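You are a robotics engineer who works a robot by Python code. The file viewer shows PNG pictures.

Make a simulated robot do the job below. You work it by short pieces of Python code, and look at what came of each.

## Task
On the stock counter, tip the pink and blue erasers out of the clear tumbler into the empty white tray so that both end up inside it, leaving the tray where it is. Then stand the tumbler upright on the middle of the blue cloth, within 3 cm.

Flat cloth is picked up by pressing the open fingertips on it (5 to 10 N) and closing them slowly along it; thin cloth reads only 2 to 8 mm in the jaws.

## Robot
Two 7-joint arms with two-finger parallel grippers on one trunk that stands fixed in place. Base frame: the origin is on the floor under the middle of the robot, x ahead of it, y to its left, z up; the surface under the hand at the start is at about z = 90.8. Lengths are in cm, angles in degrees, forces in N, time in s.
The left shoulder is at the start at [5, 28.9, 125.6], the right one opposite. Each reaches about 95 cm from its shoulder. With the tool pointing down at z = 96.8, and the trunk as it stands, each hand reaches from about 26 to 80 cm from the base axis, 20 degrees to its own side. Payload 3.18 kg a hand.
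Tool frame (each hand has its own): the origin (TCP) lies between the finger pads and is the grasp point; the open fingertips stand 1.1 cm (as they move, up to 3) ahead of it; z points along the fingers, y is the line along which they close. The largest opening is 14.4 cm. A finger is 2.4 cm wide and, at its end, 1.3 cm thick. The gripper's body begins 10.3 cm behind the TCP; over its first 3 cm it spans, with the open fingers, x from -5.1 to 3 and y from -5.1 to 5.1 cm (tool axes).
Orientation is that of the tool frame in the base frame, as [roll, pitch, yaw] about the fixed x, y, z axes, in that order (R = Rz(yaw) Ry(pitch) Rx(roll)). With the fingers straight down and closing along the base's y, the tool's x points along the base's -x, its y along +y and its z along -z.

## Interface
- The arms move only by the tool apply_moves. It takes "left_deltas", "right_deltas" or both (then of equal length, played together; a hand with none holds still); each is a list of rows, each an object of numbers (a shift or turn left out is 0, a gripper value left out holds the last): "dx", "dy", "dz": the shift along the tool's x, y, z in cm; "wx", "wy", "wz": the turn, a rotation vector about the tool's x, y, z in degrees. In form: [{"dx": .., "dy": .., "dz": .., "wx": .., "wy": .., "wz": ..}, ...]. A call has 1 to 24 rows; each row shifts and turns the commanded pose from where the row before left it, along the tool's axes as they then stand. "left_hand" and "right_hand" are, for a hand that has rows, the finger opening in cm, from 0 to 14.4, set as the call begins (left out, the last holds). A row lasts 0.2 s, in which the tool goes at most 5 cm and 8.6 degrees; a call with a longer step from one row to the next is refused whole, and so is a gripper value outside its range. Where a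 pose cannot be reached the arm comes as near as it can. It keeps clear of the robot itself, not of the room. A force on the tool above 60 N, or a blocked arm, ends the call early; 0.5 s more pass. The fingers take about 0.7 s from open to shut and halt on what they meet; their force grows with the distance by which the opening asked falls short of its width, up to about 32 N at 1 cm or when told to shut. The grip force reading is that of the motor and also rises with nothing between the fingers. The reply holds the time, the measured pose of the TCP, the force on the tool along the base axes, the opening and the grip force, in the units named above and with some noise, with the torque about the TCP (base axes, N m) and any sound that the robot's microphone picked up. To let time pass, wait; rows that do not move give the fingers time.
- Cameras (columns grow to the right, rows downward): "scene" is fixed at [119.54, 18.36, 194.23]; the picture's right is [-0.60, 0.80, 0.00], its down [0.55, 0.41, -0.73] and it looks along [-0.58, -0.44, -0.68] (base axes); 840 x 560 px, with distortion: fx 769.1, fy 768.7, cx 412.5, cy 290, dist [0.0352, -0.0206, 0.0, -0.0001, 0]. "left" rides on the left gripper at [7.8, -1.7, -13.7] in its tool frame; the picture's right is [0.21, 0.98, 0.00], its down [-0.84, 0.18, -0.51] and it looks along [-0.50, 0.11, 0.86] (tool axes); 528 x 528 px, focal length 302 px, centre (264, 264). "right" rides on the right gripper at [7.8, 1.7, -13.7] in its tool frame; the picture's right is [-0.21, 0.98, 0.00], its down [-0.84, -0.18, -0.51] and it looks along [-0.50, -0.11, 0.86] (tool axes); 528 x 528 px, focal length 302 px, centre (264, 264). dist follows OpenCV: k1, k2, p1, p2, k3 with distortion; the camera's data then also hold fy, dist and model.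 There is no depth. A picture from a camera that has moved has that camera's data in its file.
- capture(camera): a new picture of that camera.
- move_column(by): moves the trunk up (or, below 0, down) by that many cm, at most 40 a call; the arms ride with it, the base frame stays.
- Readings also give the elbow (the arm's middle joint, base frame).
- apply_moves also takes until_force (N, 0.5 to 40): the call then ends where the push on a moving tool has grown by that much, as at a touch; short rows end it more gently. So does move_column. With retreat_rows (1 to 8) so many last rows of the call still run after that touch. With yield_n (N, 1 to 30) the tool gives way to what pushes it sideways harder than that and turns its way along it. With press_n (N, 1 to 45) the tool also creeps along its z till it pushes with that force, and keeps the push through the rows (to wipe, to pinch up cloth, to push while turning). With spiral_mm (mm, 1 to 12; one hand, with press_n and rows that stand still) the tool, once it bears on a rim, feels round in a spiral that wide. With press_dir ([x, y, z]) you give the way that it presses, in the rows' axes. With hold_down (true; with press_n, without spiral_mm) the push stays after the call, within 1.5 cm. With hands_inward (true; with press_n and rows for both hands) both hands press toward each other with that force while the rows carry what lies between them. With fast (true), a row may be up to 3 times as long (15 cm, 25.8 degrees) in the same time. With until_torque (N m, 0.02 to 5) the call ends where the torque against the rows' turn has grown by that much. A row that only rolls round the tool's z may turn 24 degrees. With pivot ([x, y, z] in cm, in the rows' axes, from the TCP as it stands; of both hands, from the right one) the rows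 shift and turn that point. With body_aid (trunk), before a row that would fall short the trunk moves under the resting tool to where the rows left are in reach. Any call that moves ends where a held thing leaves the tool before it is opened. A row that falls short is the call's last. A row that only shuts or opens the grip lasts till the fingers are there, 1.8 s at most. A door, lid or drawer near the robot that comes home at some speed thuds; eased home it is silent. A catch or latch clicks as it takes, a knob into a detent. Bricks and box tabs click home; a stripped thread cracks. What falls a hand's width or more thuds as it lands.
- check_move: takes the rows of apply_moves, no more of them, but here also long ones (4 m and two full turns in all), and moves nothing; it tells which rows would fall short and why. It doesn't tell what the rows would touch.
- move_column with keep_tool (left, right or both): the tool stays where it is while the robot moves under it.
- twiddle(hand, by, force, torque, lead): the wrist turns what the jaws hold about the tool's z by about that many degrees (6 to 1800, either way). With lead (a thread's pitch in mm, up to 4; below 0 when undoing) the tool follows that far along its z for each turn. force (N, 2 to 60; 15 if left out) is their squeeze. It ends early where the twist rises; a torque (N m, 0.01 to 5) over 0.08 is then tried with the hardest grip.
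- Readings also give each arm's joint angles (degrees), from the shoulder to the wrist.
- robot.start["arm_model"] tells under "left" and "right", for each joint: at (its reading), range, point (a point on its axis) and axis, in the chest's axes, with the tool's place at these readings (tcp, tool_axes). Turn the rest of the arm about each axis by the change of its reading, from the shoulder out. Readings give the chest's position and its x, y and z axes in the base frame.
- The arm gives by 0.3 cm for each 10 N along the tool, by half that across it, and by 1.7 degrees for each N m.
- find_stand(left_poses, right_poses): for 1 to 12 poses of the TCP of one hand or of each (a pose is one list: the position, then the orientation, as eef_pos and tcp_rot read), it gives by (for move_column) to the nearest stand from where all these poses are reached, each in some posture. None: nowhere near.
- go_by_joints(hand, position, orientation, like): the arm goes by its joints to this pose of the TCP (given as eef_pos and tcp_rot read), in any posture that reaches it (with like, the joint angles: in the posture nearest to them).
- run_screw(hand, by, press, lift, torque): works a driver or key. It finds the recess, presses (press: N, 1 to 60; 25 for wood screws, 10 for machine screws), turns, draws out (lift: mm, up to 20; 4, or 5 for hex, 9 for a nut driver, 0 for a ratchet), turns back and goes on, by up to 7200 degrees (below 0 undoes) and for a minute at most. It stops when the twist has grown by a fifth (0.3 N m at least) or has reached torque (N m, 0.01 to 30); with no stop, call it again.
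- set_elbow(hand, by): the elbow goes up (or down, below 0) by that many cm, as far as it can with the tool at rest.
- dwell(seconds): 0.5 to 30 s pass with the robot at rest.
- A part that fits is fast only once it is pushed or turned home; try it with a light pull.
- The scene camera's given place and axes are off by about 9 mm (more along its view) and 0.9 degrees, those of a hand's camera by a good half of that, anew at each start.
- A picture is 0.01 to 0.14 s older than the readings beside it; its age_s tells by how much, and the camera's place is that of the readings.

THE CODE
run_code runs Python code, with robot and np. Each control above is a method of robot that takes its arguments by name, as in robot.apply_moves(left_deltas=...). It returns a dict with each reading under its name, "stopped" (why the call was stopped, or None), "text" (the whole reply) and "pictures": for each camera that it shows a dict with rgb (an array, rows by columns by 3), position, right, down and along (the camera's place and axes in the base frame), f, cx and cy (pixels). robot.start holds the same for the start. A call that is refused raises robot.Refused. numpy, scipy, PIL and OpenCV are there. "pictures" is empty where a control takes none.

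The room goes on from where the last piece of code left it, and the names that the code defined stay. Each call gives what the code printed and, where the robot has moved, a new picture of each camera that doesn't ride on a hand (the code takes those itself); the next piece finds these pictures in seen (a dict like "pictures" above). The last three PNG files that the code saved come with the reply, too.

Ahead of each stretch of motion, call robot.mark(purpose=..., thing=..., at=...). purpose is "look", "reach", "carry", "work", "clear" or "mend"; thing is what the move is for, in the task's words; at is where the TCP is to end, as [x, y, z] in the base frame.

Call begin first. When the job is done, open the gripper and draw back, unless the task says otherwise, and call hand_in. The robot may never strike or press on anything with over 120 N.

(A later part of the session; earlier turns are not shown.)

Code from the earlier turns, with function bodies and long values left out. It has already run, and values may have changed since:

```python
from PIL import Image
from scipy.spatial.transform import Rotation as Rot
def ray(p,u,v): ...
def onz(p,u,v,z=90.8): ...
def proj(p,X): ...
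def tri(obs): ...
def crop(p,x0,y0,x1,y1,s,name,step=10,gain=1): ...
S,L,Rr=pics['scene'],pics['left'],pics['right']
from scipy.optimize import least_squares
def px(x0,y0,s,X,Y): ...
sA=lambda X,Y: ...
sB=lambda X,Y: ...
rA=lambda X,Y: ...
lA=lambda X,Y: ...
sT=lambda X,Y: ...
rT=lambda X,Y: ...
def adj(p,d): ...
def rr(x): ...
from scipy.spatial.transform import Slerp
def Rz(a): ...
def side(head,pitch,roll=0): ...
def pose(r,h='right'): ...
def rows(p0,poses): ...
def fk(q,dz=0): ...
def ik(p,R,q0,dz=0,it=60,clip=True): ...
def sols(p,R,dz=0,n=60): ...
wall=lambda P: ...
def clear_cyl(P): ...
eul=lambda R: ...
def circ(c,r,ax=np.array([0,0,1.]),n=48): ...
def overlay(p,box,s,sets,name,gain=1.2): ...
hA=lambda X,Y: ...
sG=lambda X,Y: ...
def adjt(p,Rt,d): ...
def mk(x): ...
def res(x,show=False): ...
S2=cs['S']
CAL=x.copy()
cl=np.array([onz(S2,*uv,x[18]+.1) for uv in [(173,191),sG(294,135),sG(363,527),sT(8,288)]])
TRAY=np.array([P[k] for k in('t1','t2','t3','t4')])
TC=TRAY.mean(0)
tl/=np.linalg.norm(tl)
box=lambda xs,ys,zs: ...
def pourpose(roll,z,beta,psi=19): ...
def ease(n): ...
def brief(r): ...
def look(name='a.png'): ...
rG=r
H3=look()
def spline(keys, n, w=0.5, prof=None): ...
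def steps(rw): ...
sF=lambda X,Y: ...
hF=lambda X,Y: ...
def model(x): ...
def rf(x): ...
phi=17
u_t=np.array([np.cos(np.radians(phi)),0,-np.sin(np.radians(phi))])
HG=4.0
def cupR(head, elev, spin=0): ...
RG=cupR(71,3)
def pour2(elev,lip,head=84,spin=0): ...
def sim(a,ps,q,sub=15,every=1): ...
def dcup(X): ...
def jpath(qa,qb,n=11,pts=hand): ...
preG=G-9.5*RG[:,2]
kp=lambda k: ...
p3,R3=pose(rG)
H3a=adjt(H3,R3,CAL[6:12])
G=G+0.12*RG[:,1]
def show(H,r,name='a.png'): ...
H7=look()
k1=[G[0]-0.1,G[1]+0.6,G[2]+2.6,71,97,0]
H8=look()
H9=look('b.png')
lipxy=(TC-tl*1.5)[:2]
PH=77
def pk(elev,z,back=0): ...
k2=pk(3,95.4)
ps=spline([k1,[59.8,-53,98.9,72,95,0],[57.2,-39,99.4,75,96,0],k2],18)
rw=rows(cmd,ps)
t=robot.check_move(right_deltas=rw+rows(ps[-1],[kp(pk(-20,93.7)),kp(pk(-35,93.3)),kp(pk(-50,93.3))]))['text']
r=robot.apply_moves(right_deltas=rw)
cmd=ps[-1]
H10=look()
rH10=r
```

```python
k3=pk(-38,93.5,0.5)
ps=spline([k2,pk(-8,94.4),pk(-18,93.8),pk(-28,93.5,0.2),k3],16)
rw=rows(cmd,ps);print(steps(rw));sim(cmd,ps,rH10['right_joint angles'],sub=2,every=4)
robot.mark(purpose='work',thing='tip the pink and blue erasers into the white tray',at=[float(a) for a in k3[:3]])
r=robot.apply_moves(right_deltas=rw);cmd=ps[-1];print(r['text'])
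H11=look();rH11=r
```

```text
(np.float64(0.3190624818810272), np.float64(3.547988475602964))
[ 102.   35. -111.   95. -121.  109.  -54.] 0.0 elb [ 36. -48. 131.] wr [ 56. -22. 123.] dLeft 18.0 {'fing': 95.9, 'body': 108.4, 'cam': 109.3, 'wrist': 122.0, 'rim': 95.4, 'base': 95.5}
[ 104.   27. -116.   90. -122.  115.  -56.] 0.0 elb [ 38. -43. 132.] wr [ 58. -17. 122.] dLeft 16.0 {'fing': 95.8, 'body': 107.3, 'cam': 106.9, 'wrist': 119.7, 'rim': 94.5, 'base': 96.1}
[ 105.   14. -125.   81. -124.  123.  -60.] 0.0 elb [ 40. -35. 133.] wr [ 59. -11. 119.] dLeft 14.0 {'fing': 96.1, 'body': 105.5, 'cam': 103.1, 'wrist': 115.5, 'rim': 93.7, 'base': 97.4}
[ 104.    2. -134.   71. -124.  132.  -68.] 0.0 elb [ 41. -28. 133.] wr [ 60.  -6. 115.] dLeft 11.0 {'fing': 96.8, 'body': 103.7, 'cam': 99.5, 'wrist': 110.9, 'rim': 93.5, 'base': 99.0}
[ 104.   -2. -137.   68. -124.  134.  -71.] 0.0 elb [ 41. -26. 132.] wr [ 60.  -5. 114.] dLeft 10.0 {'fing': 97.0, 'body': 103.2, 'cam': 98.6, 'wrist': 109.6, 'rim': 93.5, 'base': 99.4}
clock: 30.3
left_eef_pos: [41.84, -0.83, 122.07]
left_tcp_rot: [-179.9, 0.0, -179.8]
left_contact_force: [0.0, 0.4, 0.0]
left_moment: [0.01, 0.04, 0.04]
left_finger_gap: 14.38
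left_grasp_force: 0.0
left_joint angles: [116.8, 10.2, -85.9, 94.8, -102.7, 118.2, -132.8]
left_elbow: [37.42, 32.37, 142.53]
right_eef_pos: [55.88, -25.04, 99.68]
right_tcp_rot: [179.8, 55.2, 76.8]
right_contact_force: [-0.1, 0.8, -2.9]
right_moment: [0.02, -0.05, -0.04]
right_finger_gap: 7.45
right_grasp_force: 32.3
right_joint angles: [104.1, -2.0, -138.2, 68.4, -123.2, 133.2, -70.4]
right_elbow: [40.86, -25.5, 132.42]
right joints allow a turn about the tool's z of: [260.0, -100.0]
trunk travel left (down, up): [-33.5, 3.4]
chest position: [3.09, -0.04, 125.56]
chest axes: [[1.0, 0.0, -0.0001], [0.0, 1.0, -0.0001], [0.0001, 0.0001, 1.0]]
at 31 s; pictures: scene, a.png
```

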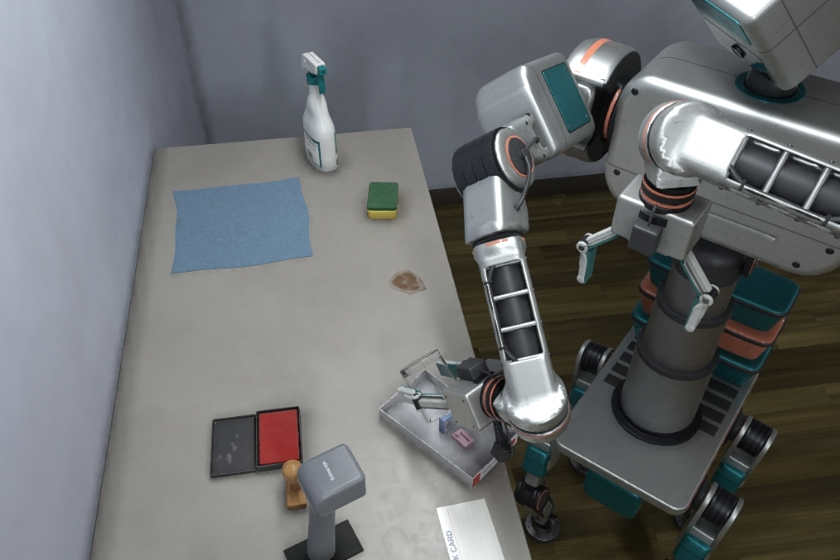

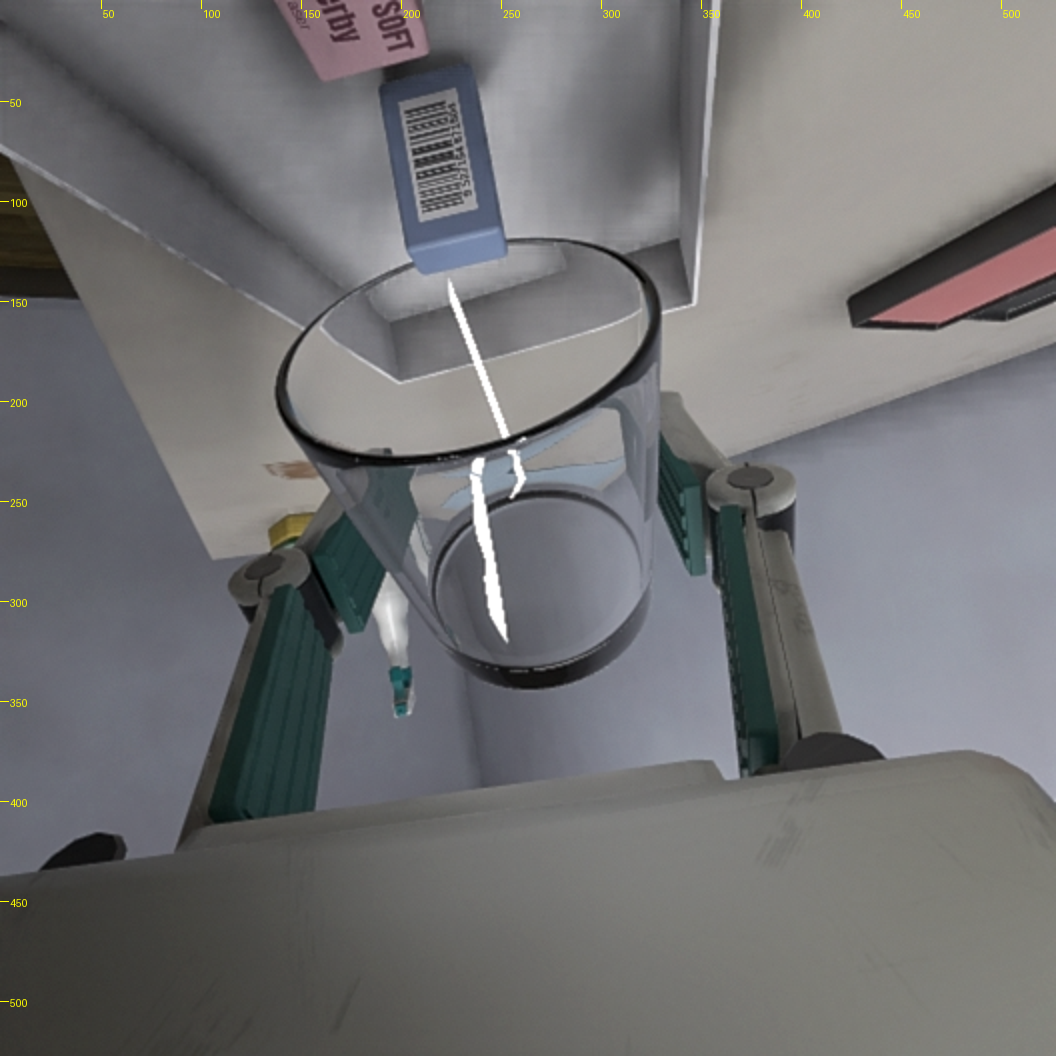

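```python
k4=pk(-38,94.8,3.0);k5=[54.6,-33,103,73,112,0]
ps=spline([k3,pk(-38,94.0,1.8),k4,[54.9,-29.8,102.3,76,135,0],k5],13,w=0.2)
rw=rows(cmd,ps);print(steps(rw));qe=sim(cmd,ps,rH11['right_joint angles'],sub=2,every=2)
t=robot.check_move(right_deltas=rw)['text'];print(t)
assert steps(rw)[1]<8.6 and t=='every row is in reach'
robot.mark(purpose='work',thing='tip the pink and blue erasers into the white tray',at=[float(a) for a in k5[:3]])
r=robot.apply_moves(right_deltas=rw);cmd=ps[-1];brief(r)
H12=look();rH12=r;show(H12,r)
```

```text
(np.float64(1.2280167601711802), np.float64(5.186624116459862))
[ 104.   -2. -138.   69. -123.  133.  -70.] 0.0 elb [ 41. -26. 132.] wr [ 60.  -5. 114.] dLeft 10.0 {'fing': 97.1, 'body': 103.2, 'cam': 98.6, 'wrist': 109.6, 'rim': 93.6, 'base': 99.5}
[ 105.    0. -138.   71. -123.  133.  -70.] 0.0 elb [ 41. -27. 133.] wr [ 60.  -6. 115.] dLeft 11.0 {'fing': 97.6, 'body': 103.8, 'cam': 99.2, 'wrist': 110.2, 'rim': 94.1, 'base': 100.0}
[ 108.    5. -137.   76. -123.  131.  -68.] 0.0 elb [ 40. -30. 135.] wr [ 60.  -9. 117.] dLeft 12.0 {'fing': 98.8, 'body': 105.4, 'cam': 101.0, 'wrist': 112.2, 'rim': 95.4, 'base': 101.1}
[ 110.   15. -130.   83. -123.  127.  -64.] 0.0 elb [ 39. -36. 136.] wr [ 59. -13. 120.] dLeft 15.0 {'fing': 99.4, 'body': 107.7, 'cam': 104.6, 'wrist': 116.6, 'rim': 96.5, 'base': 101.1}
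[ 111.   24. -125.   89. -122.  122.  -61.] 0.0 elb [ 38. -41. 136.] wr [ 58. -18. 124.] dLeft 17.0 {'fing': 99.6, 'body': 109.6, 'cam': 107.8, 'wrist': 120.4, 'rim': 97.5, 'base': 100.6}
[ 111.   32. -120.   92. -120.  117.  -59.] 0.0 elb [ 36. -46. 136.] wr [ 58. -22. 126.] dLeft 19.0 {'fing': 99.8, 'body': 111.0, 'cam': 110.4, 'wrist': 123.3, 'rim': 98.3, 'base': 100.1}
[ 110.   35. -119.   94. -120.  115.  -58.] 0.0 elb [ 35. -48. 135.] wr [ 57. -24. 126.] dLeft 20.0 {'fing': 99.8, 'body': 111.4, 'cam': 111.3, 'wrist': 124.1, 'rim': 98.6, 'base': 99.9}
every row is in reach
{'stopped': None, 'clock': 33.7, 'right_eef_pos': [54.62, -33.01, 102.96], 'right_tcp_rot': [179.8, 22.3, 73.0], 'right_contact_force': [0.2, -0.5, -2.7], 'right_moment': [0.01, -0.02, 0.02], 'right_finger_gap': 7.45, 'right_grasp_force': 31.8, 'right_joint angles': [110.0, 35.2, -118.3, 93.6, -120.3, 115.3, -58.5], 'right_elbow': [34.72, -47.54, 135.28], "right joints allow a turn about the tool's z of": [250.0, -120.0]}
at 34 s; pictures: scene, a.png
```

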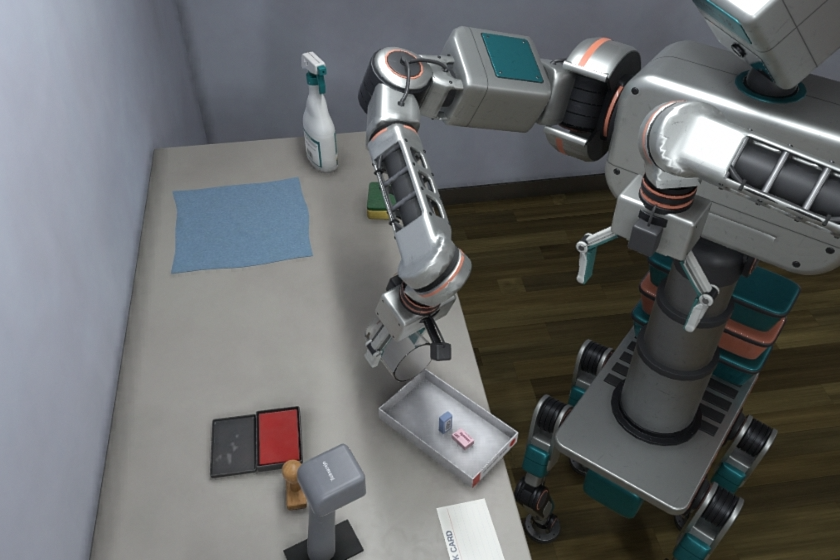

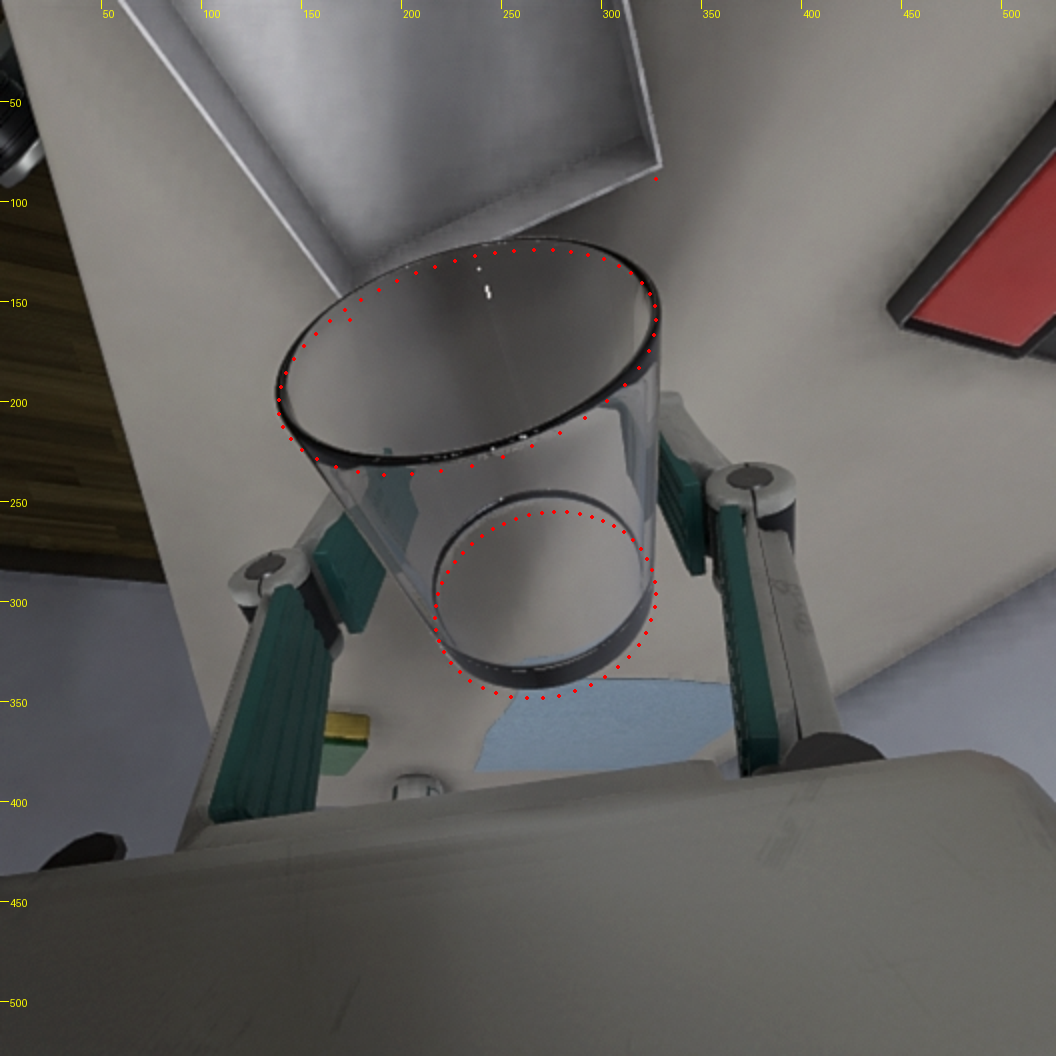

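```python
Sx=robot.capture(camera='scene')['pictures']['scene'];Lx=robot.capture(camera='left')['pictures']['left']
overlay(adj(Sx,CAL[:6]),(365,355,535,500),6,[TRAY],'a.png',gain=1.0)
PLH=-58
CLC=np.array([38.35,-87.9,0]);kE=[38.35,-87.9,96.0,PLH,17,0]
def seg_d(pts,X):
    arm=np.r_[np.linspace(pts[2],pts[3],8),np.linspace(pts[3],pts[4],5),np.linspace(pts[4],pts[5],10)];return np.linalg.norm(arm[:,None]-X,axis=2).min()
bottle=np.linspace([10.5,-88,91],[10.5,-88,122],12);sponge=np.array([onz(S2,*uv,94.3) for uv in[(369,182),(398,182),(398,210),(367,210)]])
cands={}
for name,keysB in dict(
 a=[k5,[55.5,-41,103,60,70,0],[55.5,-48,102.5,38,34,0],[54.5,-56,101.5,10,20,0],[50,-71,100,-24,17,0],[41.5,-84.5,98,-50,17,0],kE],
 b=[k5,[55.5,-41,103,58,72,0],[55.5,-48,102.5,36,38,0],[54.5,-56,101.5,10,24,0],[50,-71,100,-24,18,0],[41.5,-84.5,98,-50,17,0],kE],
 c=[k5,[55.5,-41,103,56,74,0],[55.5,-48,102.5,35,42,0],[54.5,-56,101.5,10,28,0],[50,-71,100,-24,19,0],[41.5,-84.5,98,-50,17,0],kE]).items():
    ps=spline(keysB,24,w=1.0,prof=lambda t:np.minimum(1,np.minimum(t/.08,(1-t)/.08)))
    rw=rows(cmd,ps);print(name,steps(rw),robot.check_move(right_deltas=rw)['text'])
    q=np.array(rH12['right_joint angles']);a=cmd
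    for i,b in enumerate(ps):
        sl=Slerp([0,1],Rot.from_matrix([a[1],b[1]]))
        for s in(.33,.66,1):q,e=ik(a[0]+(b[0]-a[0])*s,sl(s).as_matrix(),q)
        pts=fk(q)[2];a=b
        if i%2:print('  ',q.round(0),round(e,1),pts[3].round(0),pts[5].round(0),seg_d(pts,bottle).round(0),seg_d(pts,sponge).round(0))
    cands[name]=keysB
```

```text
a (np.float64(4.928710469971428), np.float64(9.316821509083747)) every row is in reach
   [ 109.   44. -114.   96. -118.  110.  -58.] 0.0 [ 32. -52. 134.] [ 57. -29. 127.] 44.0 40.0
   [ 105.   58. -106.   98. -111.   98.  -58.] 0.0 [ 26. -58. 130.] [ 55. -40. 128.] 35.0 36.0
   [  99.   70.  -99.   99. -101.   84.  -57.] 0.0 [ 20. -62. 127.] [ 51. -49. 127.] 28.0 33.0
   [ 91.  81. -96. 101. -86.  65. -57.] 0.0 [ 14. -64. 125.] [ 46. -56. 123.] 24.0 31.0
   [ 85.  90. -97. 104. -66.  42. -61.] 0.0 [  8. -65. 125.] [ 41. -60. 118.] 23.0 27.0
   [  84.   96. -103.  108.  -45.   20.  -67.] 0.0 [  4. -65. 125.] [ 36. -61. 114.] 22.0 23.0
   [ 100.  101. -124.  113.  -26.   -2.  -74.] 0.0 [  1. -65. 123.] [ 32. -60. 110.] 22.0 19.0
   [ 102.  104. -128.  115.  -20.  -20.  -68.] 0.0 [ -1. -65. 122.] [ 30. -60. 109.] 23.0 17.0
   [ 103.  106. -130.  114.  -13.  -36.  -63.] 0.0 [ -2. -65. 122.] [ 28. -61. 108.] 23.0 15.0
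   [ 104.  108. -132.  111.   -5.  -48.  -59.] 0.0 [ -3. -64. 121.] [ 27. -63. 107.] 22.0 14.0
   [ 106.  109. -134.  106.    1.  -57.  -55.] 0.0 [ -4. -64. 121.] [ 26. -66. 105.] 21.0 12.0
   [ 109.  109. -139.  102.    4.  -63.  -49.] 0.0 [ -3. -64. 120.] [ 26. -68. 103.] 21.0 10.0
b (np.float64(4.828204521614813), np.float64(9.028631203098238)) every row is in reach
   [ 109.   43. -114.   95. -118.  110.  -58.] 0.0 [ 32. -52. 134.] [ 57. -29. 127.] 44.0 40.0
   [ 105.   57. -106.   98. -112.   99.  -56.] 0.0 [ 27. -58. 130.] [ 55. -39. 128.] 35.0 36.0
   [  99.   70. -100.  100. -103.   86.  -54.] 0.0 [ 21. -62. 128.] [ 51. -48. 127.] 28.0 33.0
   [ 93.  81. -96. 103. -90.  66. -52.] 0.0 [ 14. -64. 126.] [ 46. -55. 124.] 24.0 31.0
   [ 87.  90. -97. 106. -76.  44. -50.] 0.0 [  8. -65. 125.] [ 41. -59. 119.] 23.0 28.0
   [  84.   96. -102.  110.  -66.   21.  -45.] 0.0 [  4. -65. 125.] [ 36. -60. 115.] 22.0 24.0
   [ 103.  102. -123.  114. -131.    8.   27.] 0.0 [  1. -65. 123.] [ 32. -60. 112.] 23.0 20.0
   [ 132.  116. -144.  115. -159.   23.   39.] 0.0 [ -4. -63. 114.] [ 30. -60. 110.] 25.0 17.0
   [ 152.  136. -145.  114. -164.   40.   17.] 0.0 [ -5. -56. 102.] [ 28. -61. 108.] 29.0 11.0
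   [ 163.  147. -138.  111. -164.   50.    5.] 4.5 [ -1. -50.  97.] [ 28. -63. 108.] 29.0 9.0
   [ 161.  147. -135.  109. -164.   53.   19.] 11.6 [ -3. -51.  97.] [ 26. -66. 107.] 27.0 9.0
   [ -66.  145.  -40.  109. -164.   76.  172.] 16.8 [ 32. -51. 135.] [ 26. -64. 104.] 28.0 11.0
c (np.float64(4.743168749545394), np.float64(8.818157082749076)) every row is in reach
   [ 109.   43. -114.   95. -118.  111.  -57.] 0.0 [ 33. -52. 134.] [ 57. -29. 127.] 44.0 40.0
   [ 105.   56. -107.   97. -112.  100.  -55.] 0.0 [ 27. -58. 131.] [ 55. -39. 128.] 36.0 37.0
   [ 100.   69. -100.  100. -105.   87.  -51.] 0.0 [ 21. -62. 128.] [ 51. -47. 127.] 29.0 33.0
   [ 94.  80. -96. 103. -94.  68. -47.] 0.0 [ 14. -64. 126.] [ 46. -54. 124.] 24.0 31.0
   [ 89.  89. -97. 107. -83.  46. -43.] 0.0 [  9. -65. 125.] [ 41. -58. 120.] 23.0 29.0
   [  86.   96. -101.  111.  -81.   25.  -31.] 0.0 [  4. -65. 125.] [ 36. -60. 116.] 22.0 25.0
   [  92.  101. -113.  114. -132.   12.   29.] 0.0 [  1. -65. 124.] [ 33. -60. 113.] 23.0 22.0
   [ 124.  111. -139.  116. -164.   24.   49.] 0.0 [ -3. -64. 117.] [ 30. -60. 111.] 24.0 18.0
   [ 152.  136. -145.  114. -164.   42.   16.] 0.0 [ -4. -56. 102.] [ 28. -61. 108.] 28.0 11.0
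   [ 163.  147. -138.  111. -164.   51.    5.] 4.6 [ -1. -50.  97.] [ 28. -64. 108.] 29.0 9.0
   [ 161.  147. -136.  109. -164.   53.   20.] 11.7 [ -3. -51.  97.] [ 26. -66. 107.] 27.0 9.0
   [ -66.  145.  -40.  109. -164.   76.  172.] 16.8 [ 32. -51. 135.] [ 26. -64. 104.] 28.0 11.0
at 34 s; pictures: scene, a.png
```

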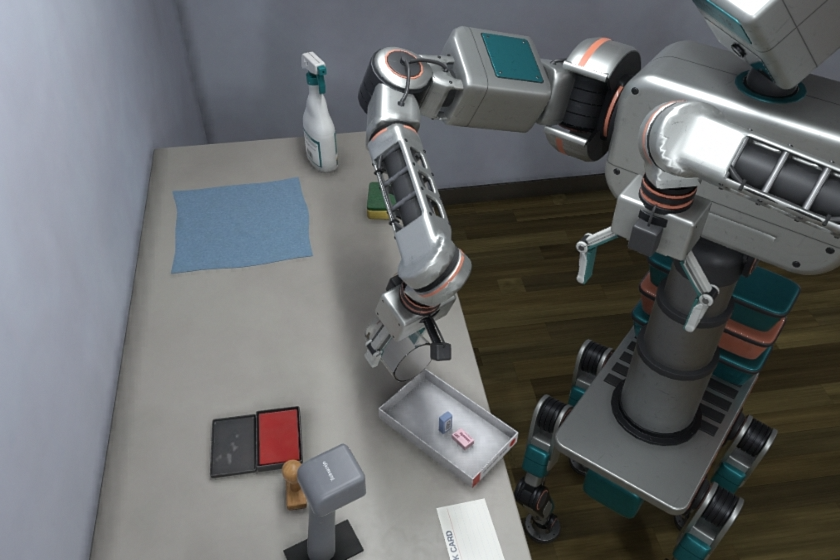

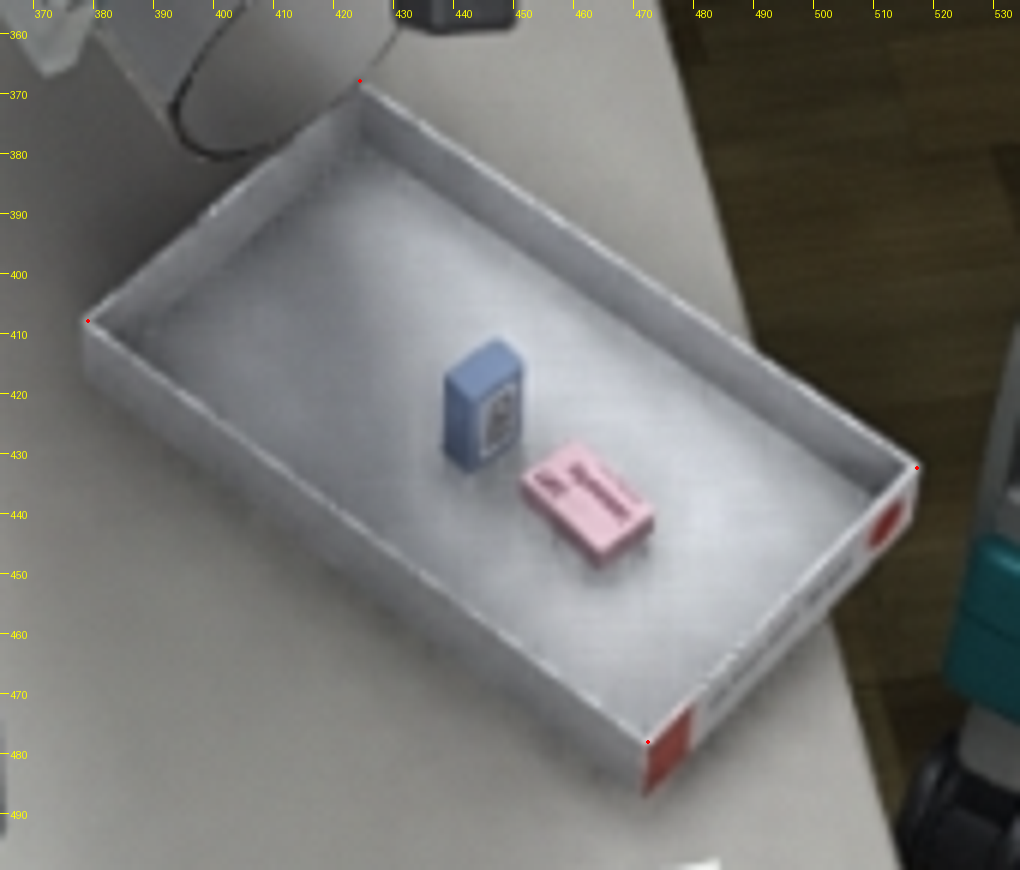

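```python
def endq(ps,a,q,sub=3):
    q=np.array(q,float);mx=0
    for b in ps:
        sl=Slerp([0,1],Rot.from_matrix([a[1],b[1]]));qo=q
        for s in np.linspace(0,1,sub+1)[1:]:q,e=ik(a[0]+(b[0]-a[0])*s,sl(s).as_matrix(),q)
        mx=max(mx,abs(q-qo).max());a=b
    return q,mx
pr=lambda t:np.minimum(1,np.minimum(t/.14,(1-t)/.14))
for p1 in(30,33,36):
  for p2 in(17,18.5,20,21.5,23):
    keysB=[k5,[55.5,-41,103,60,70,0],[55.5,-48,102.8,38,p1,0],[54.5,-56,102.2,10,p2,0],[49.5,-71,100.5,-25,17,0]]
    ps=spline(keysB,23,w=1.0,prof=pr);q,mx=endq(ps,cmd,rH12['right_joint angles'])
    print(p1,p2,np.round(steps(rows(cmd,ps)),1),q.round(0),round(mx),fk(q)[2][3].round(0))
```

```text
30 17 [3.6 8.6] [ 129.  118. -144.  115.    5.  -37.  -93.] 20 [ -5. -62. 114.]
30 18.5 [3.5 8.7] [ 120.  113. -140.  115.   -1.  -38.  -80.] 16 [ -5. -63. 117.]
30 20 [3.5 8.7] [ 105.  108. -131.  115.   -7.  -41.  -65.] 11 [ -3. -64. 121.]
30 21.5 [3.5 8.8] [  83.  104. -115.  115.  -12.  -44.  -52.] 11 [ -1. -65. 125.]
30 23 [3.5 9. ] [ 56. 102. -93. 115. -15. -47. -42.] 13 [  1. -65. 128.]
33 17 [3.6 8.5] [ 123.  115. -141.  115.    1.  -38.  -84.] 20 [ -5. -63. 116.]
33 18.5 [3.5 8.4] [ 113.  110. -136.  115.   -5.  -40.  -72.] 15 [ -4. -64. 119.]
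33 20 [3.5 8.4] [  96.  106. -125.  115.  -10.  -42.  -59.] 11 [ -2. -65. 123.]
33 21.5 [3.5 8.5] [  72.  103. -107.  115.  -13.  -45.  -48.] 11 [ -0. -65. 126.]
33 23 [3.5 8.6] [ 46. 102. -85. 115. -15. -49. -38.] 20 [  2. -65. 129.]
36 17 [3.6 8.5] [ 117.  112. -139.  115.   -3.  -39.  -76.] 19 [ -4. -63. 118.]
36 18.5 [3.5 8.3] [ 105.  108. -131.  115.   -7.  -41.  -65.] 15 [ -3. -64. 121.]
36 20 [3.5 8.2] [  87.  104. -119.  115.  -11.  -43.  -54.] 11 [ -1. -65. 124.]
36 21.5 [3.5 8.2] [  64.  102. -100.  115.  -14.  -46.  -44.] 12 [  0. -65. 127.]
36 23 [3.4 8.3] [ 38. 103. -79. 115. -16. -50. -35.] 29 [  3. -65. 130.]
at 34 s; pictures: none, as the robot has not moved
```

```python
k6=[49.5,-71,100.5,-25,17,0]
keysB=[k5,[55.5,-41,103,60,70,0],[55.5,-48,102.8,38,35,0],[54.5,-56,102.2,10,20,0],k6]
ps=spline(keysB,24,w=1.0,prof=pr);rw=rows(cmd,ps);t=robot.check_move(right_deltas=rw)['text'];print(steps(rw),t)
assert t=='every row is in reach'
robot.mark(purpose='carry',thing='clear tumbler',at=[38.35,-87.9,95.0])
r=robot.apply_moves(right_deltas=rw);cmd=ps[-1];brief(r);rH13=r
H13=look();p,R=pose(r)
overlay(adjt(H13,R,CAL[6:12]),(0,0,528,528),2,[p+circ(u_t*(9-HG),3.9,u_t)@R.T,p+circ(-u_t*HG,3.48,u_t)@R.T,cl],'a.png',gain=1.1)
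```

```text
(np.float64(3.394633847243161), np.float64(7.913134668572038)) every row is in reach
{'stopped': None, 'clock': 38.9, 'right_eef_pos': [49.57, -71.15, 100.47], 'right_tcp_rot': [-179.9, -73.0, -24.8], 'right_contact_force': [0.1, -0.1, -2.4], 'right_moment': [-0.03, 0.03, -0.02], 'right_finger_gap': 7.45, 'right_grasp_force': 31.6, 'right_joint angles': [94.9, 105.4, -124.4, 114.4, -10.9, -41.8, -57.7], 'right_elbow': [-2.06, -64.69, 123.15], "right joints allow a turn about the tool's z of": [320.0, -130.0]}
at 39 s; pictures: scene, a.png
```

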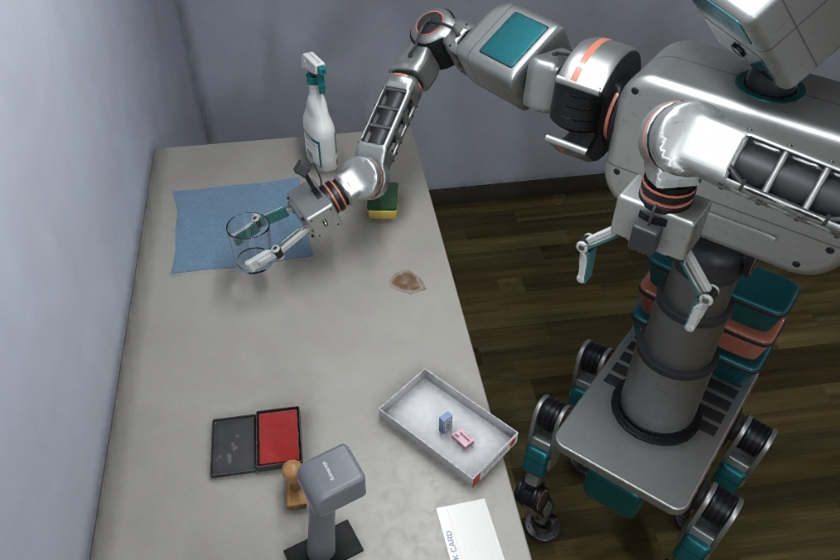

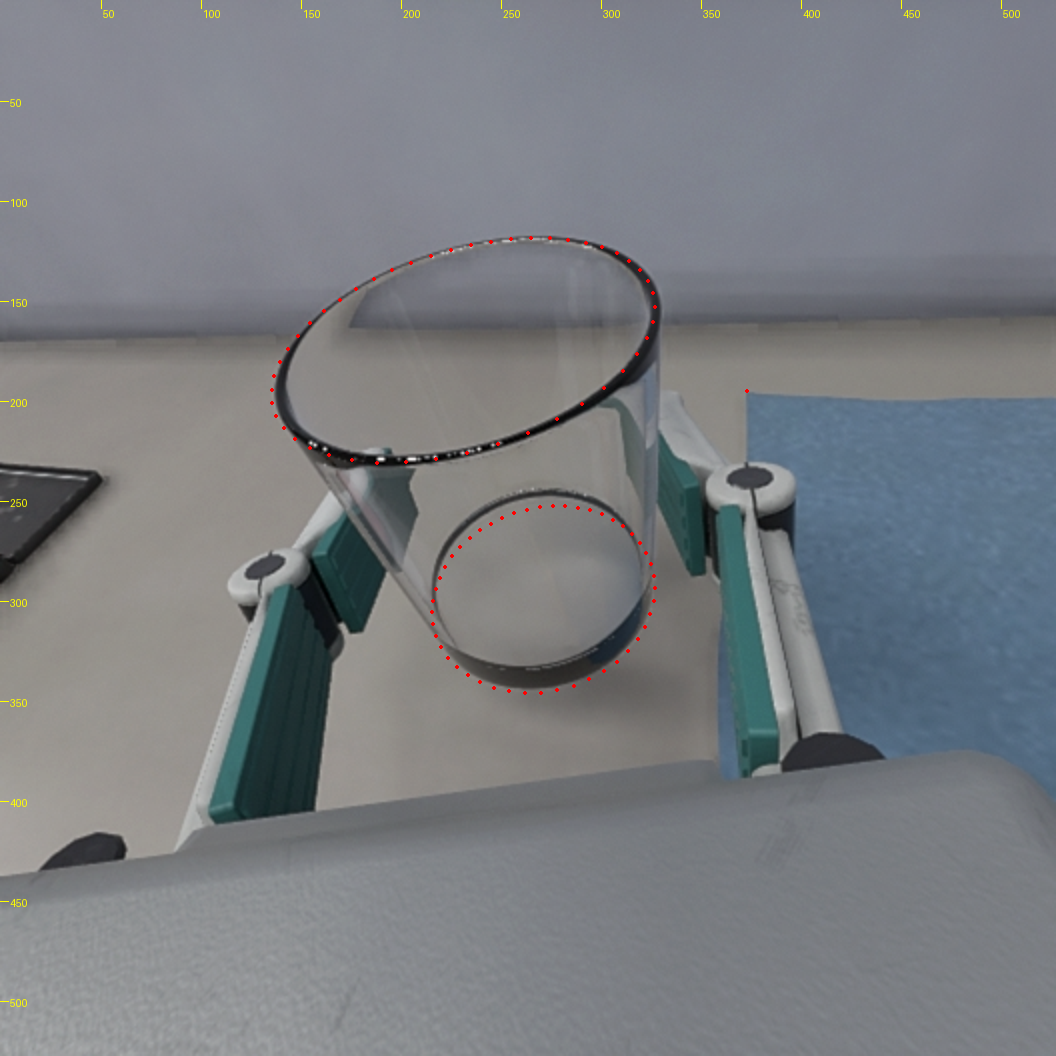

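```python
PLH=-60
kE=[38.3,-87.9,95.8,PLH,17,0]
ps=spline([k6,[43.5,-81,99,-44,17,0],[39.2,-86.8,97.2,-57.5,17,0],kE],12)
rw=rows(cmd,ps);t=robot.check_move(right_deltas=rw)['text'];print(steps(rw),t);sim(cmd,ps,rH13['right_joint angles'],sub=2,every=4)
assert t=='every row is in reach'
robot.mark(purpose='carry',thing='clear tumbler',at=[38.3,-87.9,95.0])
r=robot.apply_moves(right_deltas=rw);cmd=ps[-1];brief(r)
if r['stopped'] is None:
    ps=[(cmd[0]-[0,0,0.17*i],cmd[1]) for i in range(1,10)]
    r=robot.apply_moves(right_deltas=rows(cmd,ps),until_force=2.5);brief(r)
rP=r
H14=look();p,R=pose(r)
overlay(adjt(H14,R,CAL[6:12]),(0,0,528,528),2,[p+circ(u_t*(9-HG),3.9,u_t)@R.T,p+circ(-u_t*HG,3.48,u_t)@R.T,cl[[0,3]]],'a.png',gain=1.1)
```

```text
(np.float64(2.4874669309425004), np.float64(4.439943217377503)) every row is in reach
[  95.  106. -124.  115.  -10.  -43.  -58.] 0.0 elb [ -2. -65. 123.] wr [ 28. -61. 108.] dLeft 55.0 {'fing': 98.5, 'body': 98.6, 'cam': 111.1, 'wrist': 102.5, 'rim': 105.5, 'base': 96.5}
[  96.  107. -126.  111.   -4.  -51.  -55.] 0.0 elb [ -3. -64. 123.] wr [ 26. -63. 107.] dLeft 58.0 {'fing': 97.5, 'body': 97.7, 'cam': 110.1, 'wrist': 101.6, 'rim': 104.6, 'base': 95.6}
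[  98.  106. -130.  105.    5.  -64.  -48.] 0.0 elb [ -3. -65. 122.] wr [ 26. -66. 105.] dLeft 61.0 {'fing': 95.7, 'body': 95.9, 'cam': 108.3, 'wrist': 99.8, 'rim': 102.7, 'base': 93.7}
[  99.  104. -134.  102.    7.  -67.  -42.] 0.0 elb [ -1. -65. 122.] wr [ 26. -67. 103.] dLeft 62.0 {'fing': 93.8, 'body': 93.9, 'cam': 106.4, 'wrist': 97.9, 'rim': 100.8, 'base': 91.8}
{'stopped': None, 'clock': 41.8, 'right_eef_pos': [38.43, -88.02, 95.84], 'right_tcp_rot': [-179.4, -73.0, -60.5], 'right_contact_force': [-0.5, -0.4, -3.6], 'right_moment': [0.02, -0.01, 0.02], 'right_finger_gap': 7.45, 'right_grasp_force': 31.6, 'right_joint angles': [85.1, 101.7, -123.9, 101.4, 7.7, -67.7, -36.7], 'right_elbow': [0.21, -64.98, 124.25], "right joints allow a turn about the tool's z of": [230.0, -140.0]}
{'stopped': "stopped in row 7 (right hand): the force on the tool changed by as much as was asked; the commanded pose now lies on the row's line, as far along as the tool got", 'clock': 43.7, 'right_eef_pos': [38.31, -88.01, 95.11], 'right_tcp_rot': [-179.5, -72.8, -60.3], 'right_contact_force': [0.4, -0.7, -3.0], 'right_moment': [-0.04, -0.01, 0.01], 'right_finger_gap': 7.45, 'right_grasp_force': 31.8, 'right_joint angles': [84.2, 100.6, -124.5, 100.5, 7.2, -67.9, -34.8], 'right_elbow': [0.72, -65.08, 124.13], "right joints allow a turn about the tool's z of": [220.0, -140.0]}
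at 44 s; pictures: scene, a.png
```

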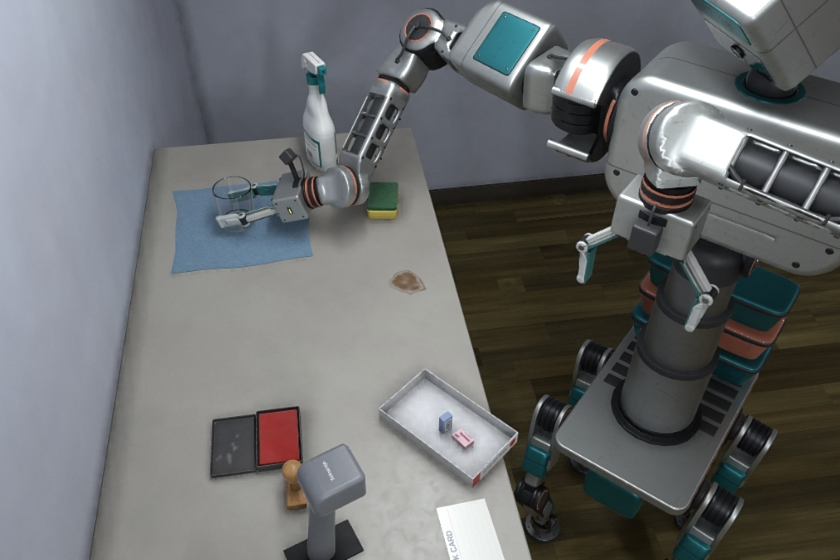

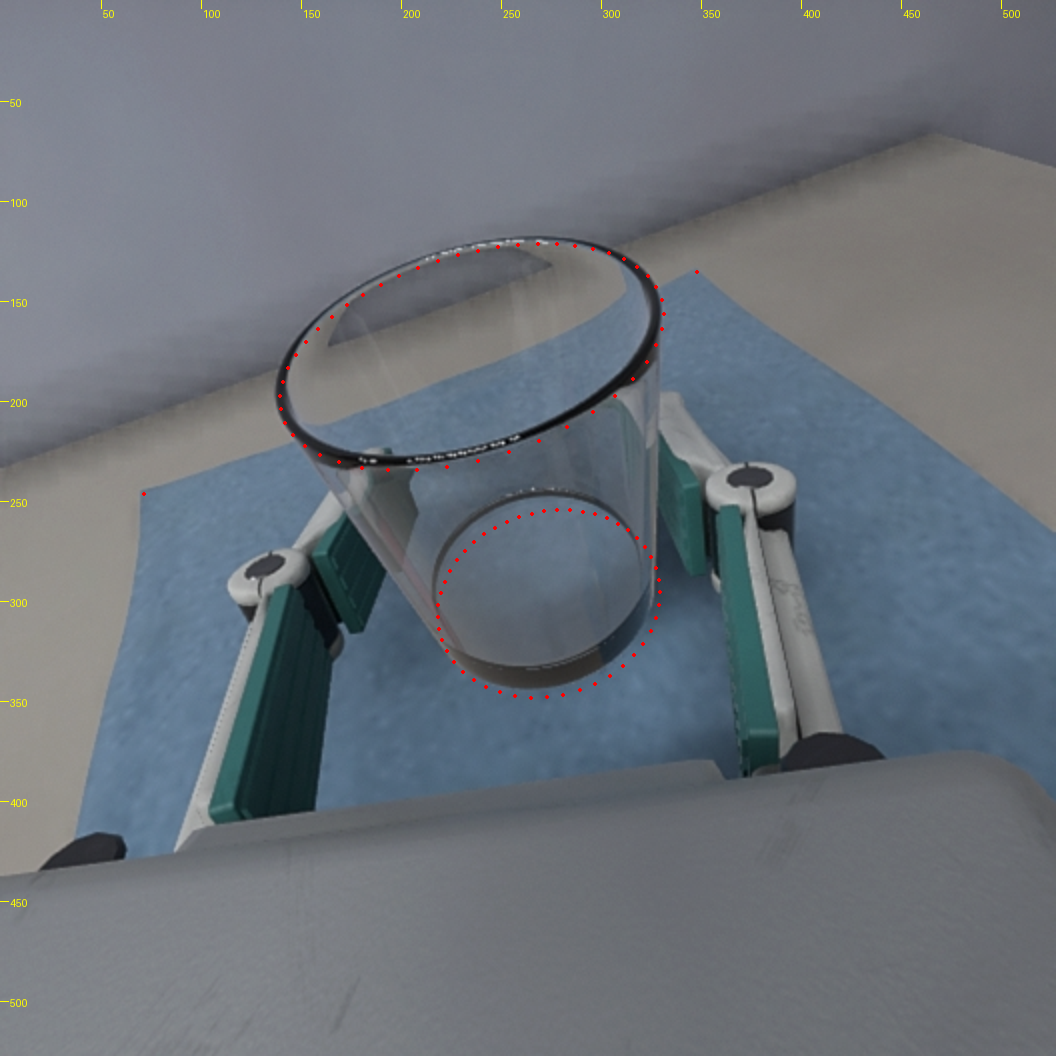

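```python
cur=pose(rP)
r=robot.apply_moves(right_deltas=rows(cur,[(cur[0]-[0,0,0.15],cur[1])])+[{},{},{}]);brief(r)
if r['right_mean force'][2]>-1.5:
    cur=pose(r);p,R=cur
    end=p-12*R[:,2]+[0,0,7]
    robot.mark(purpose='clear',thing='clear tumbler',at=end.tolist())
    ps=[(p-12*R[:,2]*s+np.array([0,0,7])*s*s,R) for s in ease(9)]
    rw=[{},{},{}]+rows(cur,ps);t=robot.check_move(right_deltas=rw)['text'];print(t)
    sim(cur,ps,r['right_joint angles'],sub=2,every=4)
    assert t=='every row is in reach'
    r=robot.apply_moves(right_deltas=rw,right_hand=12.5);print(r['text'])
H15=look();rE=r
```

```text
{'stopped': None, 'clock': 44.6, 'right_eef_pos': [38.3, -87.97, 95.07], 'right_tcp_rot': [-179.9, -73.1, -59.9], 'right_contact_force': [0.2, -0.8, 2.3], 'right_mean force': [0.19, -0.23, 1.01], 'right_moment': [-0.02, 0.06, -0.01], 'right_finger_gap': 7.45, 'right_grasp_force': 31.5, 'right_joint angles': [84.1, 100.5, -124.7, 100.4, 7.1, -68.1, -34.4], 'right_elbow': [0.84, -64.93, 124.17], "right joints allow a turn about the tool's z of": [220.0, -140.0]}
every row is in reach
[  84.  101. -125.  102.    7.  -69.  -34.] 0.0 elb [  0. -65. 124.] wr [ 26. -67. 102.] dLeft 62.0 {'fing': 93.2, 'body': 93.3, 'cam': 105.8, 'wrist': 97.2, 'rim': 100.2, 'base': 91.2}
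[  84.  111. -120.  118.   11.  -77.  -41.] 0.0 elb [ -5. -64. 125.] wr [ 23. -61. 107.] dLeft 57.0 {'fing': 97.5, 'body': 97.6, 'cam': 110.0, 'wrist': 101.5, 'rim': 104.5, 'base': 95.5}
[  84.  119. -111.  131.   18.  -82.  -49.] 0.0 elb [-10. -62. 126.] wr [ 20. -57. 113.] dLeft 53.0 {'fing': 103.5, 'body': 103.7, 'cam': 116.1, 'wrist': 107.6, 'rim': 110.6, 'base': 101.6}
clock: 48.5
left_eef_pos: [41.81, -0.84, 122.08]
left_tcp_rot: [-179.9, 0.0, -179.8]
left_contact_force: [0.2, -0.2, -0.6]
left_moment: [-0.03, 0.01, -0.04]
left_finger_gap: 14.38
left_grasp_force: 0.1
left_joint angles: [116.9, 10.2, -85.9, 94.7, -102.6, 118.3, -132.9]
left_elbow: [37.27, 32.45, 142.41]
right_eef_pos: [32.57, -78.14, 105.3]
right_tcp_rot: [179.9, -72.8, -59.8]
right_contact_force: [-0.2, 0.4, 0.5]
right_moment: [0.01, -0.02, 0.0]
right_finger_gap: 12.43
right_grasp_force: 0.0
right_joint angles: [83.1, 118.7, -110.6, 130.9, 19.1, -82.6, -48.5]
right_elbow: [-10.21, -61.9, 126.29]
right joints allow a turn about the tool's z of: [270.0, -210.0]
trunk travel left (down, up): [-33.4, 3.5]
chest position: [2.99, 0.04, 125.5]
chest axes: [[1.0, 0.0, 0.0001], [0.0, 1.0, 0.0], [-0.0001, 0.0, 1.0]]
at 49 s; pictures: scene, a.png
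```

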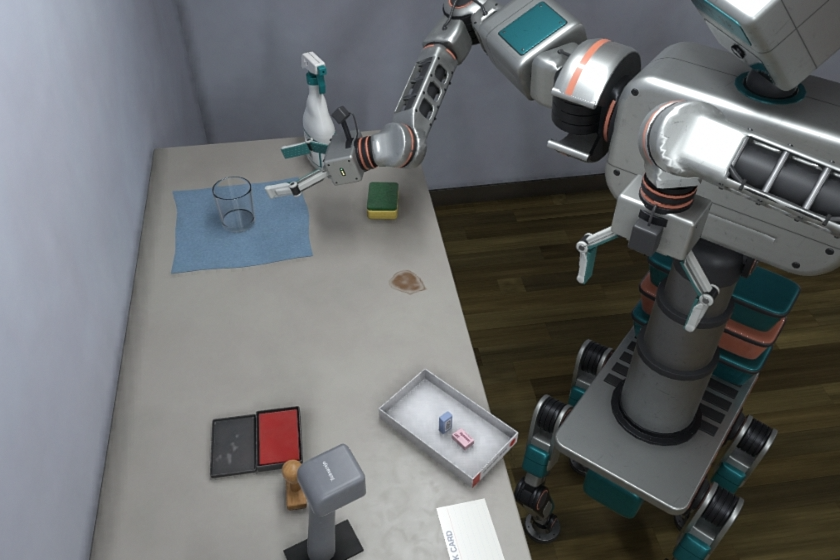

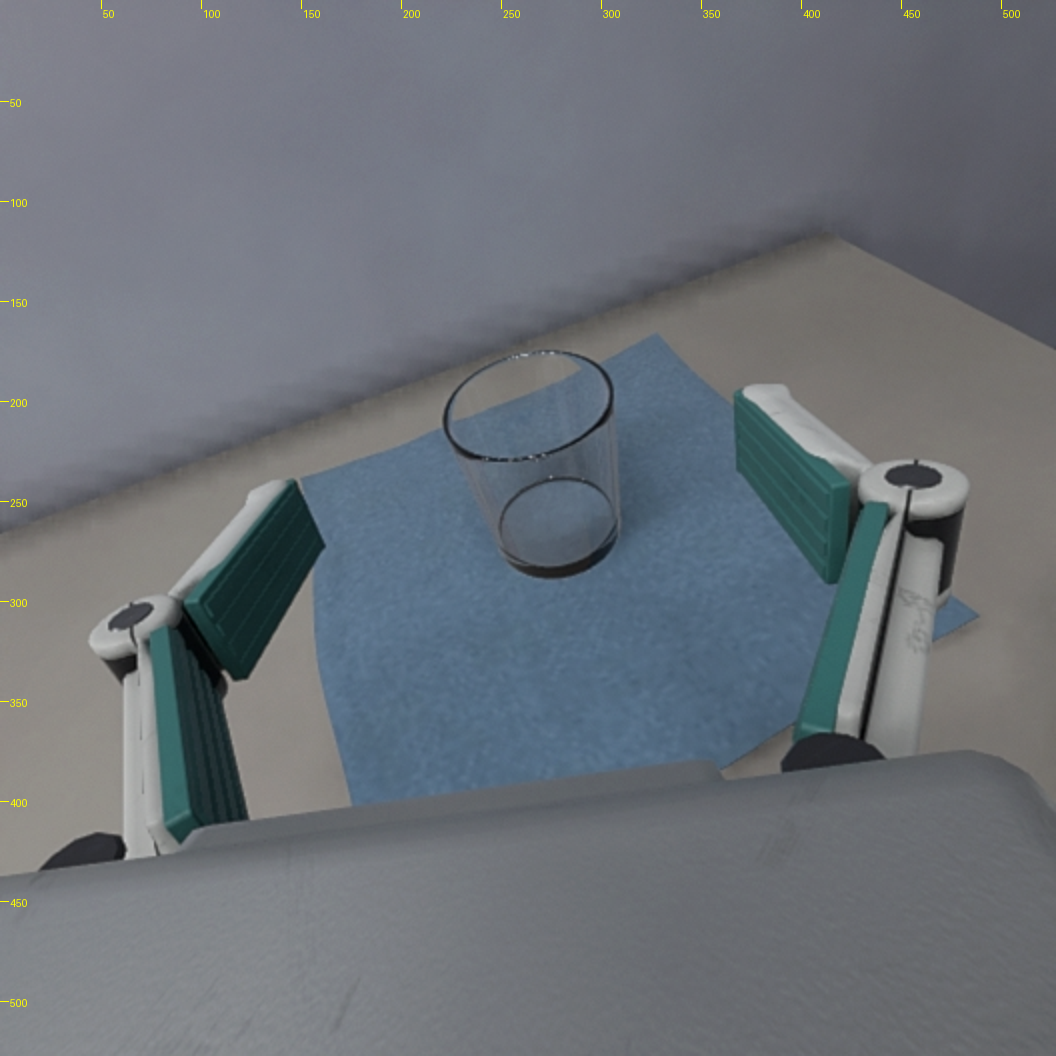

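```python
Sf=robot.capture(camera='scene')['pictures']['scene'];Hf=adjt(H15,pose(rE)[1],CAL[6:12])
c1,c2=onz(Hf,302/2,479/2,91.05),onz(Hf,980/2,616/2,91.05);mid=(c1+c2)/2
pts=np.array([onz(Hf,u/2,v/2,100.15)[:2] for u,v in[(445,420),(470,376),(545,351),(595,366),(612,397),(590,432),(500,459),(462,450)]])
f=least_squares(lambda x:np.linalg.norm(pts-x[:2],axis=1)-x[2],[38,-88,4]);print('cloth middle',mid,cl.mean(0),'tumbler',f.x,'offset',np.linalg.norm(f.x[:2]-mid[:2]))
overlay(adj(Sf,CAL[:6]),(160,150,330,285),6,[cl,circ([*cl.mean(0)[:2],100.15],3.9),circ([*cl.mean(0)[:2],91.1],3.5)],'a.png',gain=1.0)
Image.fromarray(np.hstack([S['rgb'][30:,80:560],Sf['rgb'][30:,80:560]])).resize((1440,795)).save('b.png')
```

```text
cloth middle [ 38.14 -87.96  91.05] [ 38.36 -87.94  91.02] tumbler [ 38.32 -87.9    3.84] offset 0.18605956564445134
at 49 s; pictures: a.png, b.png
```

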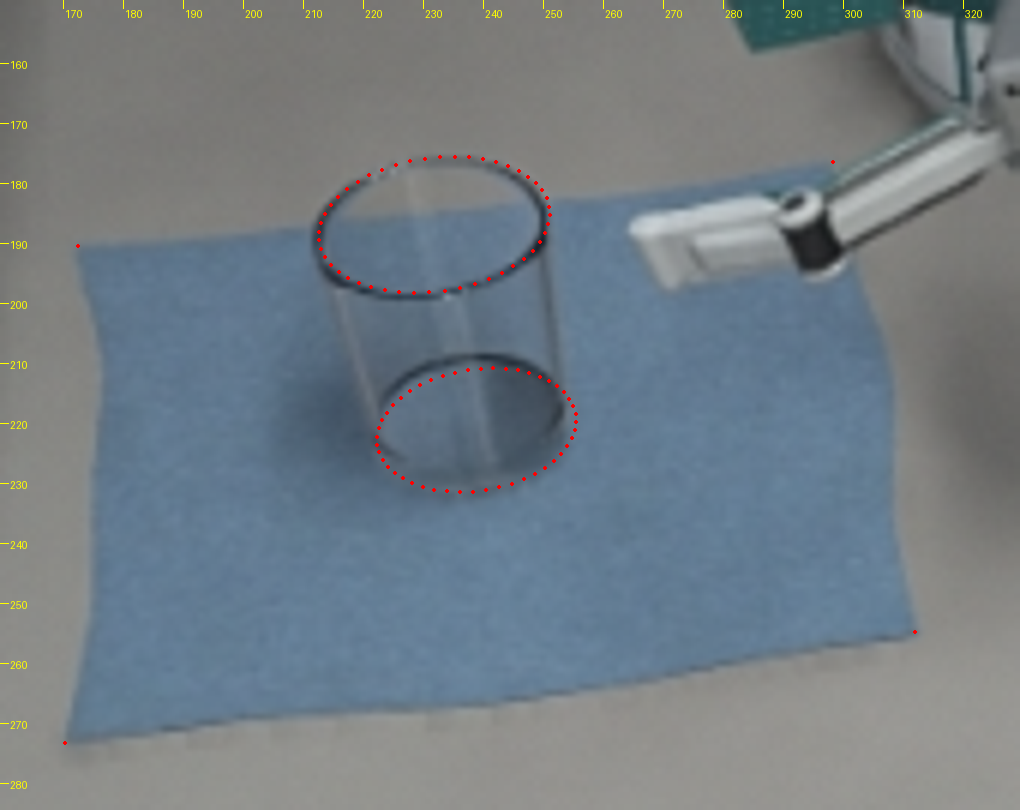

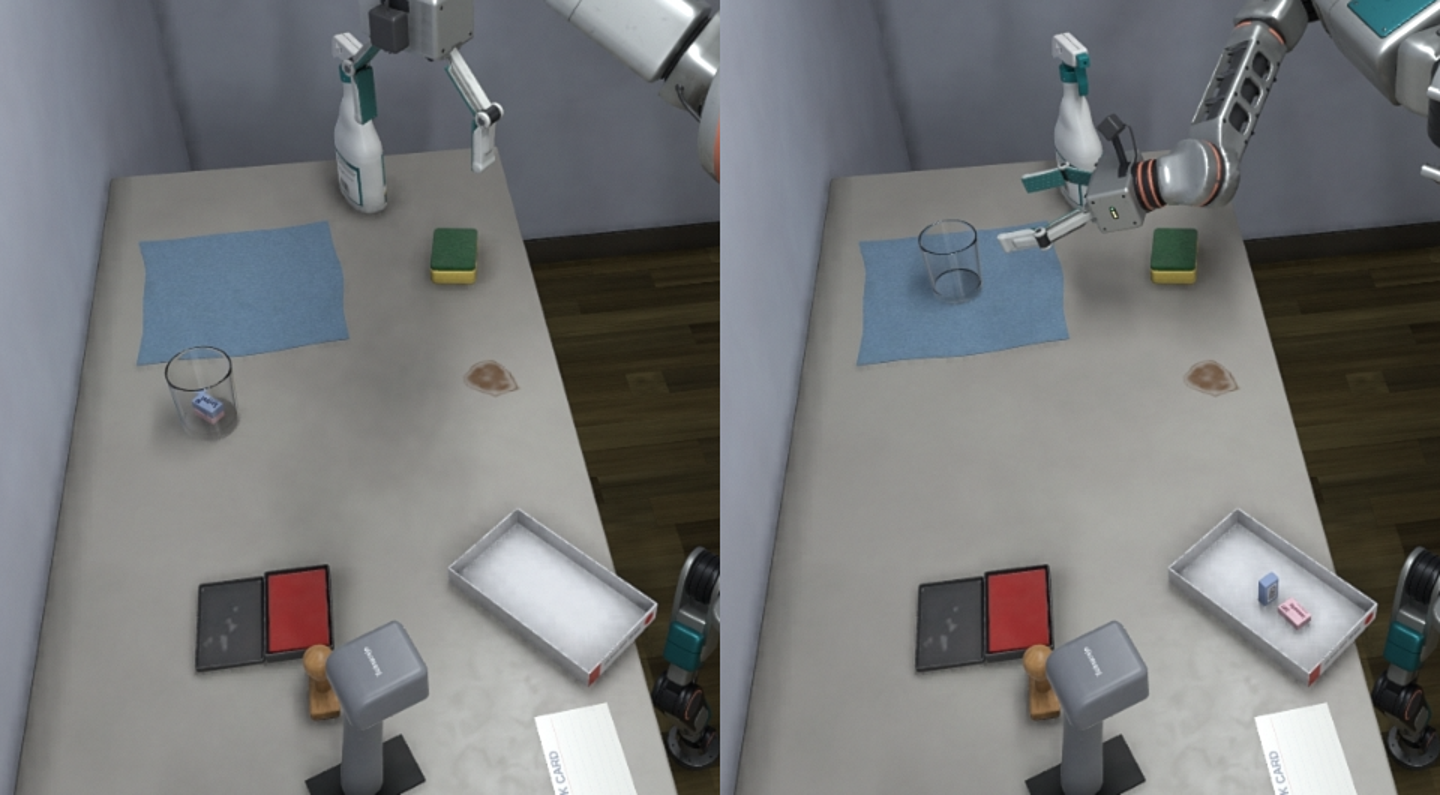

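Request:
hand_in()

```text
Handed in.
```

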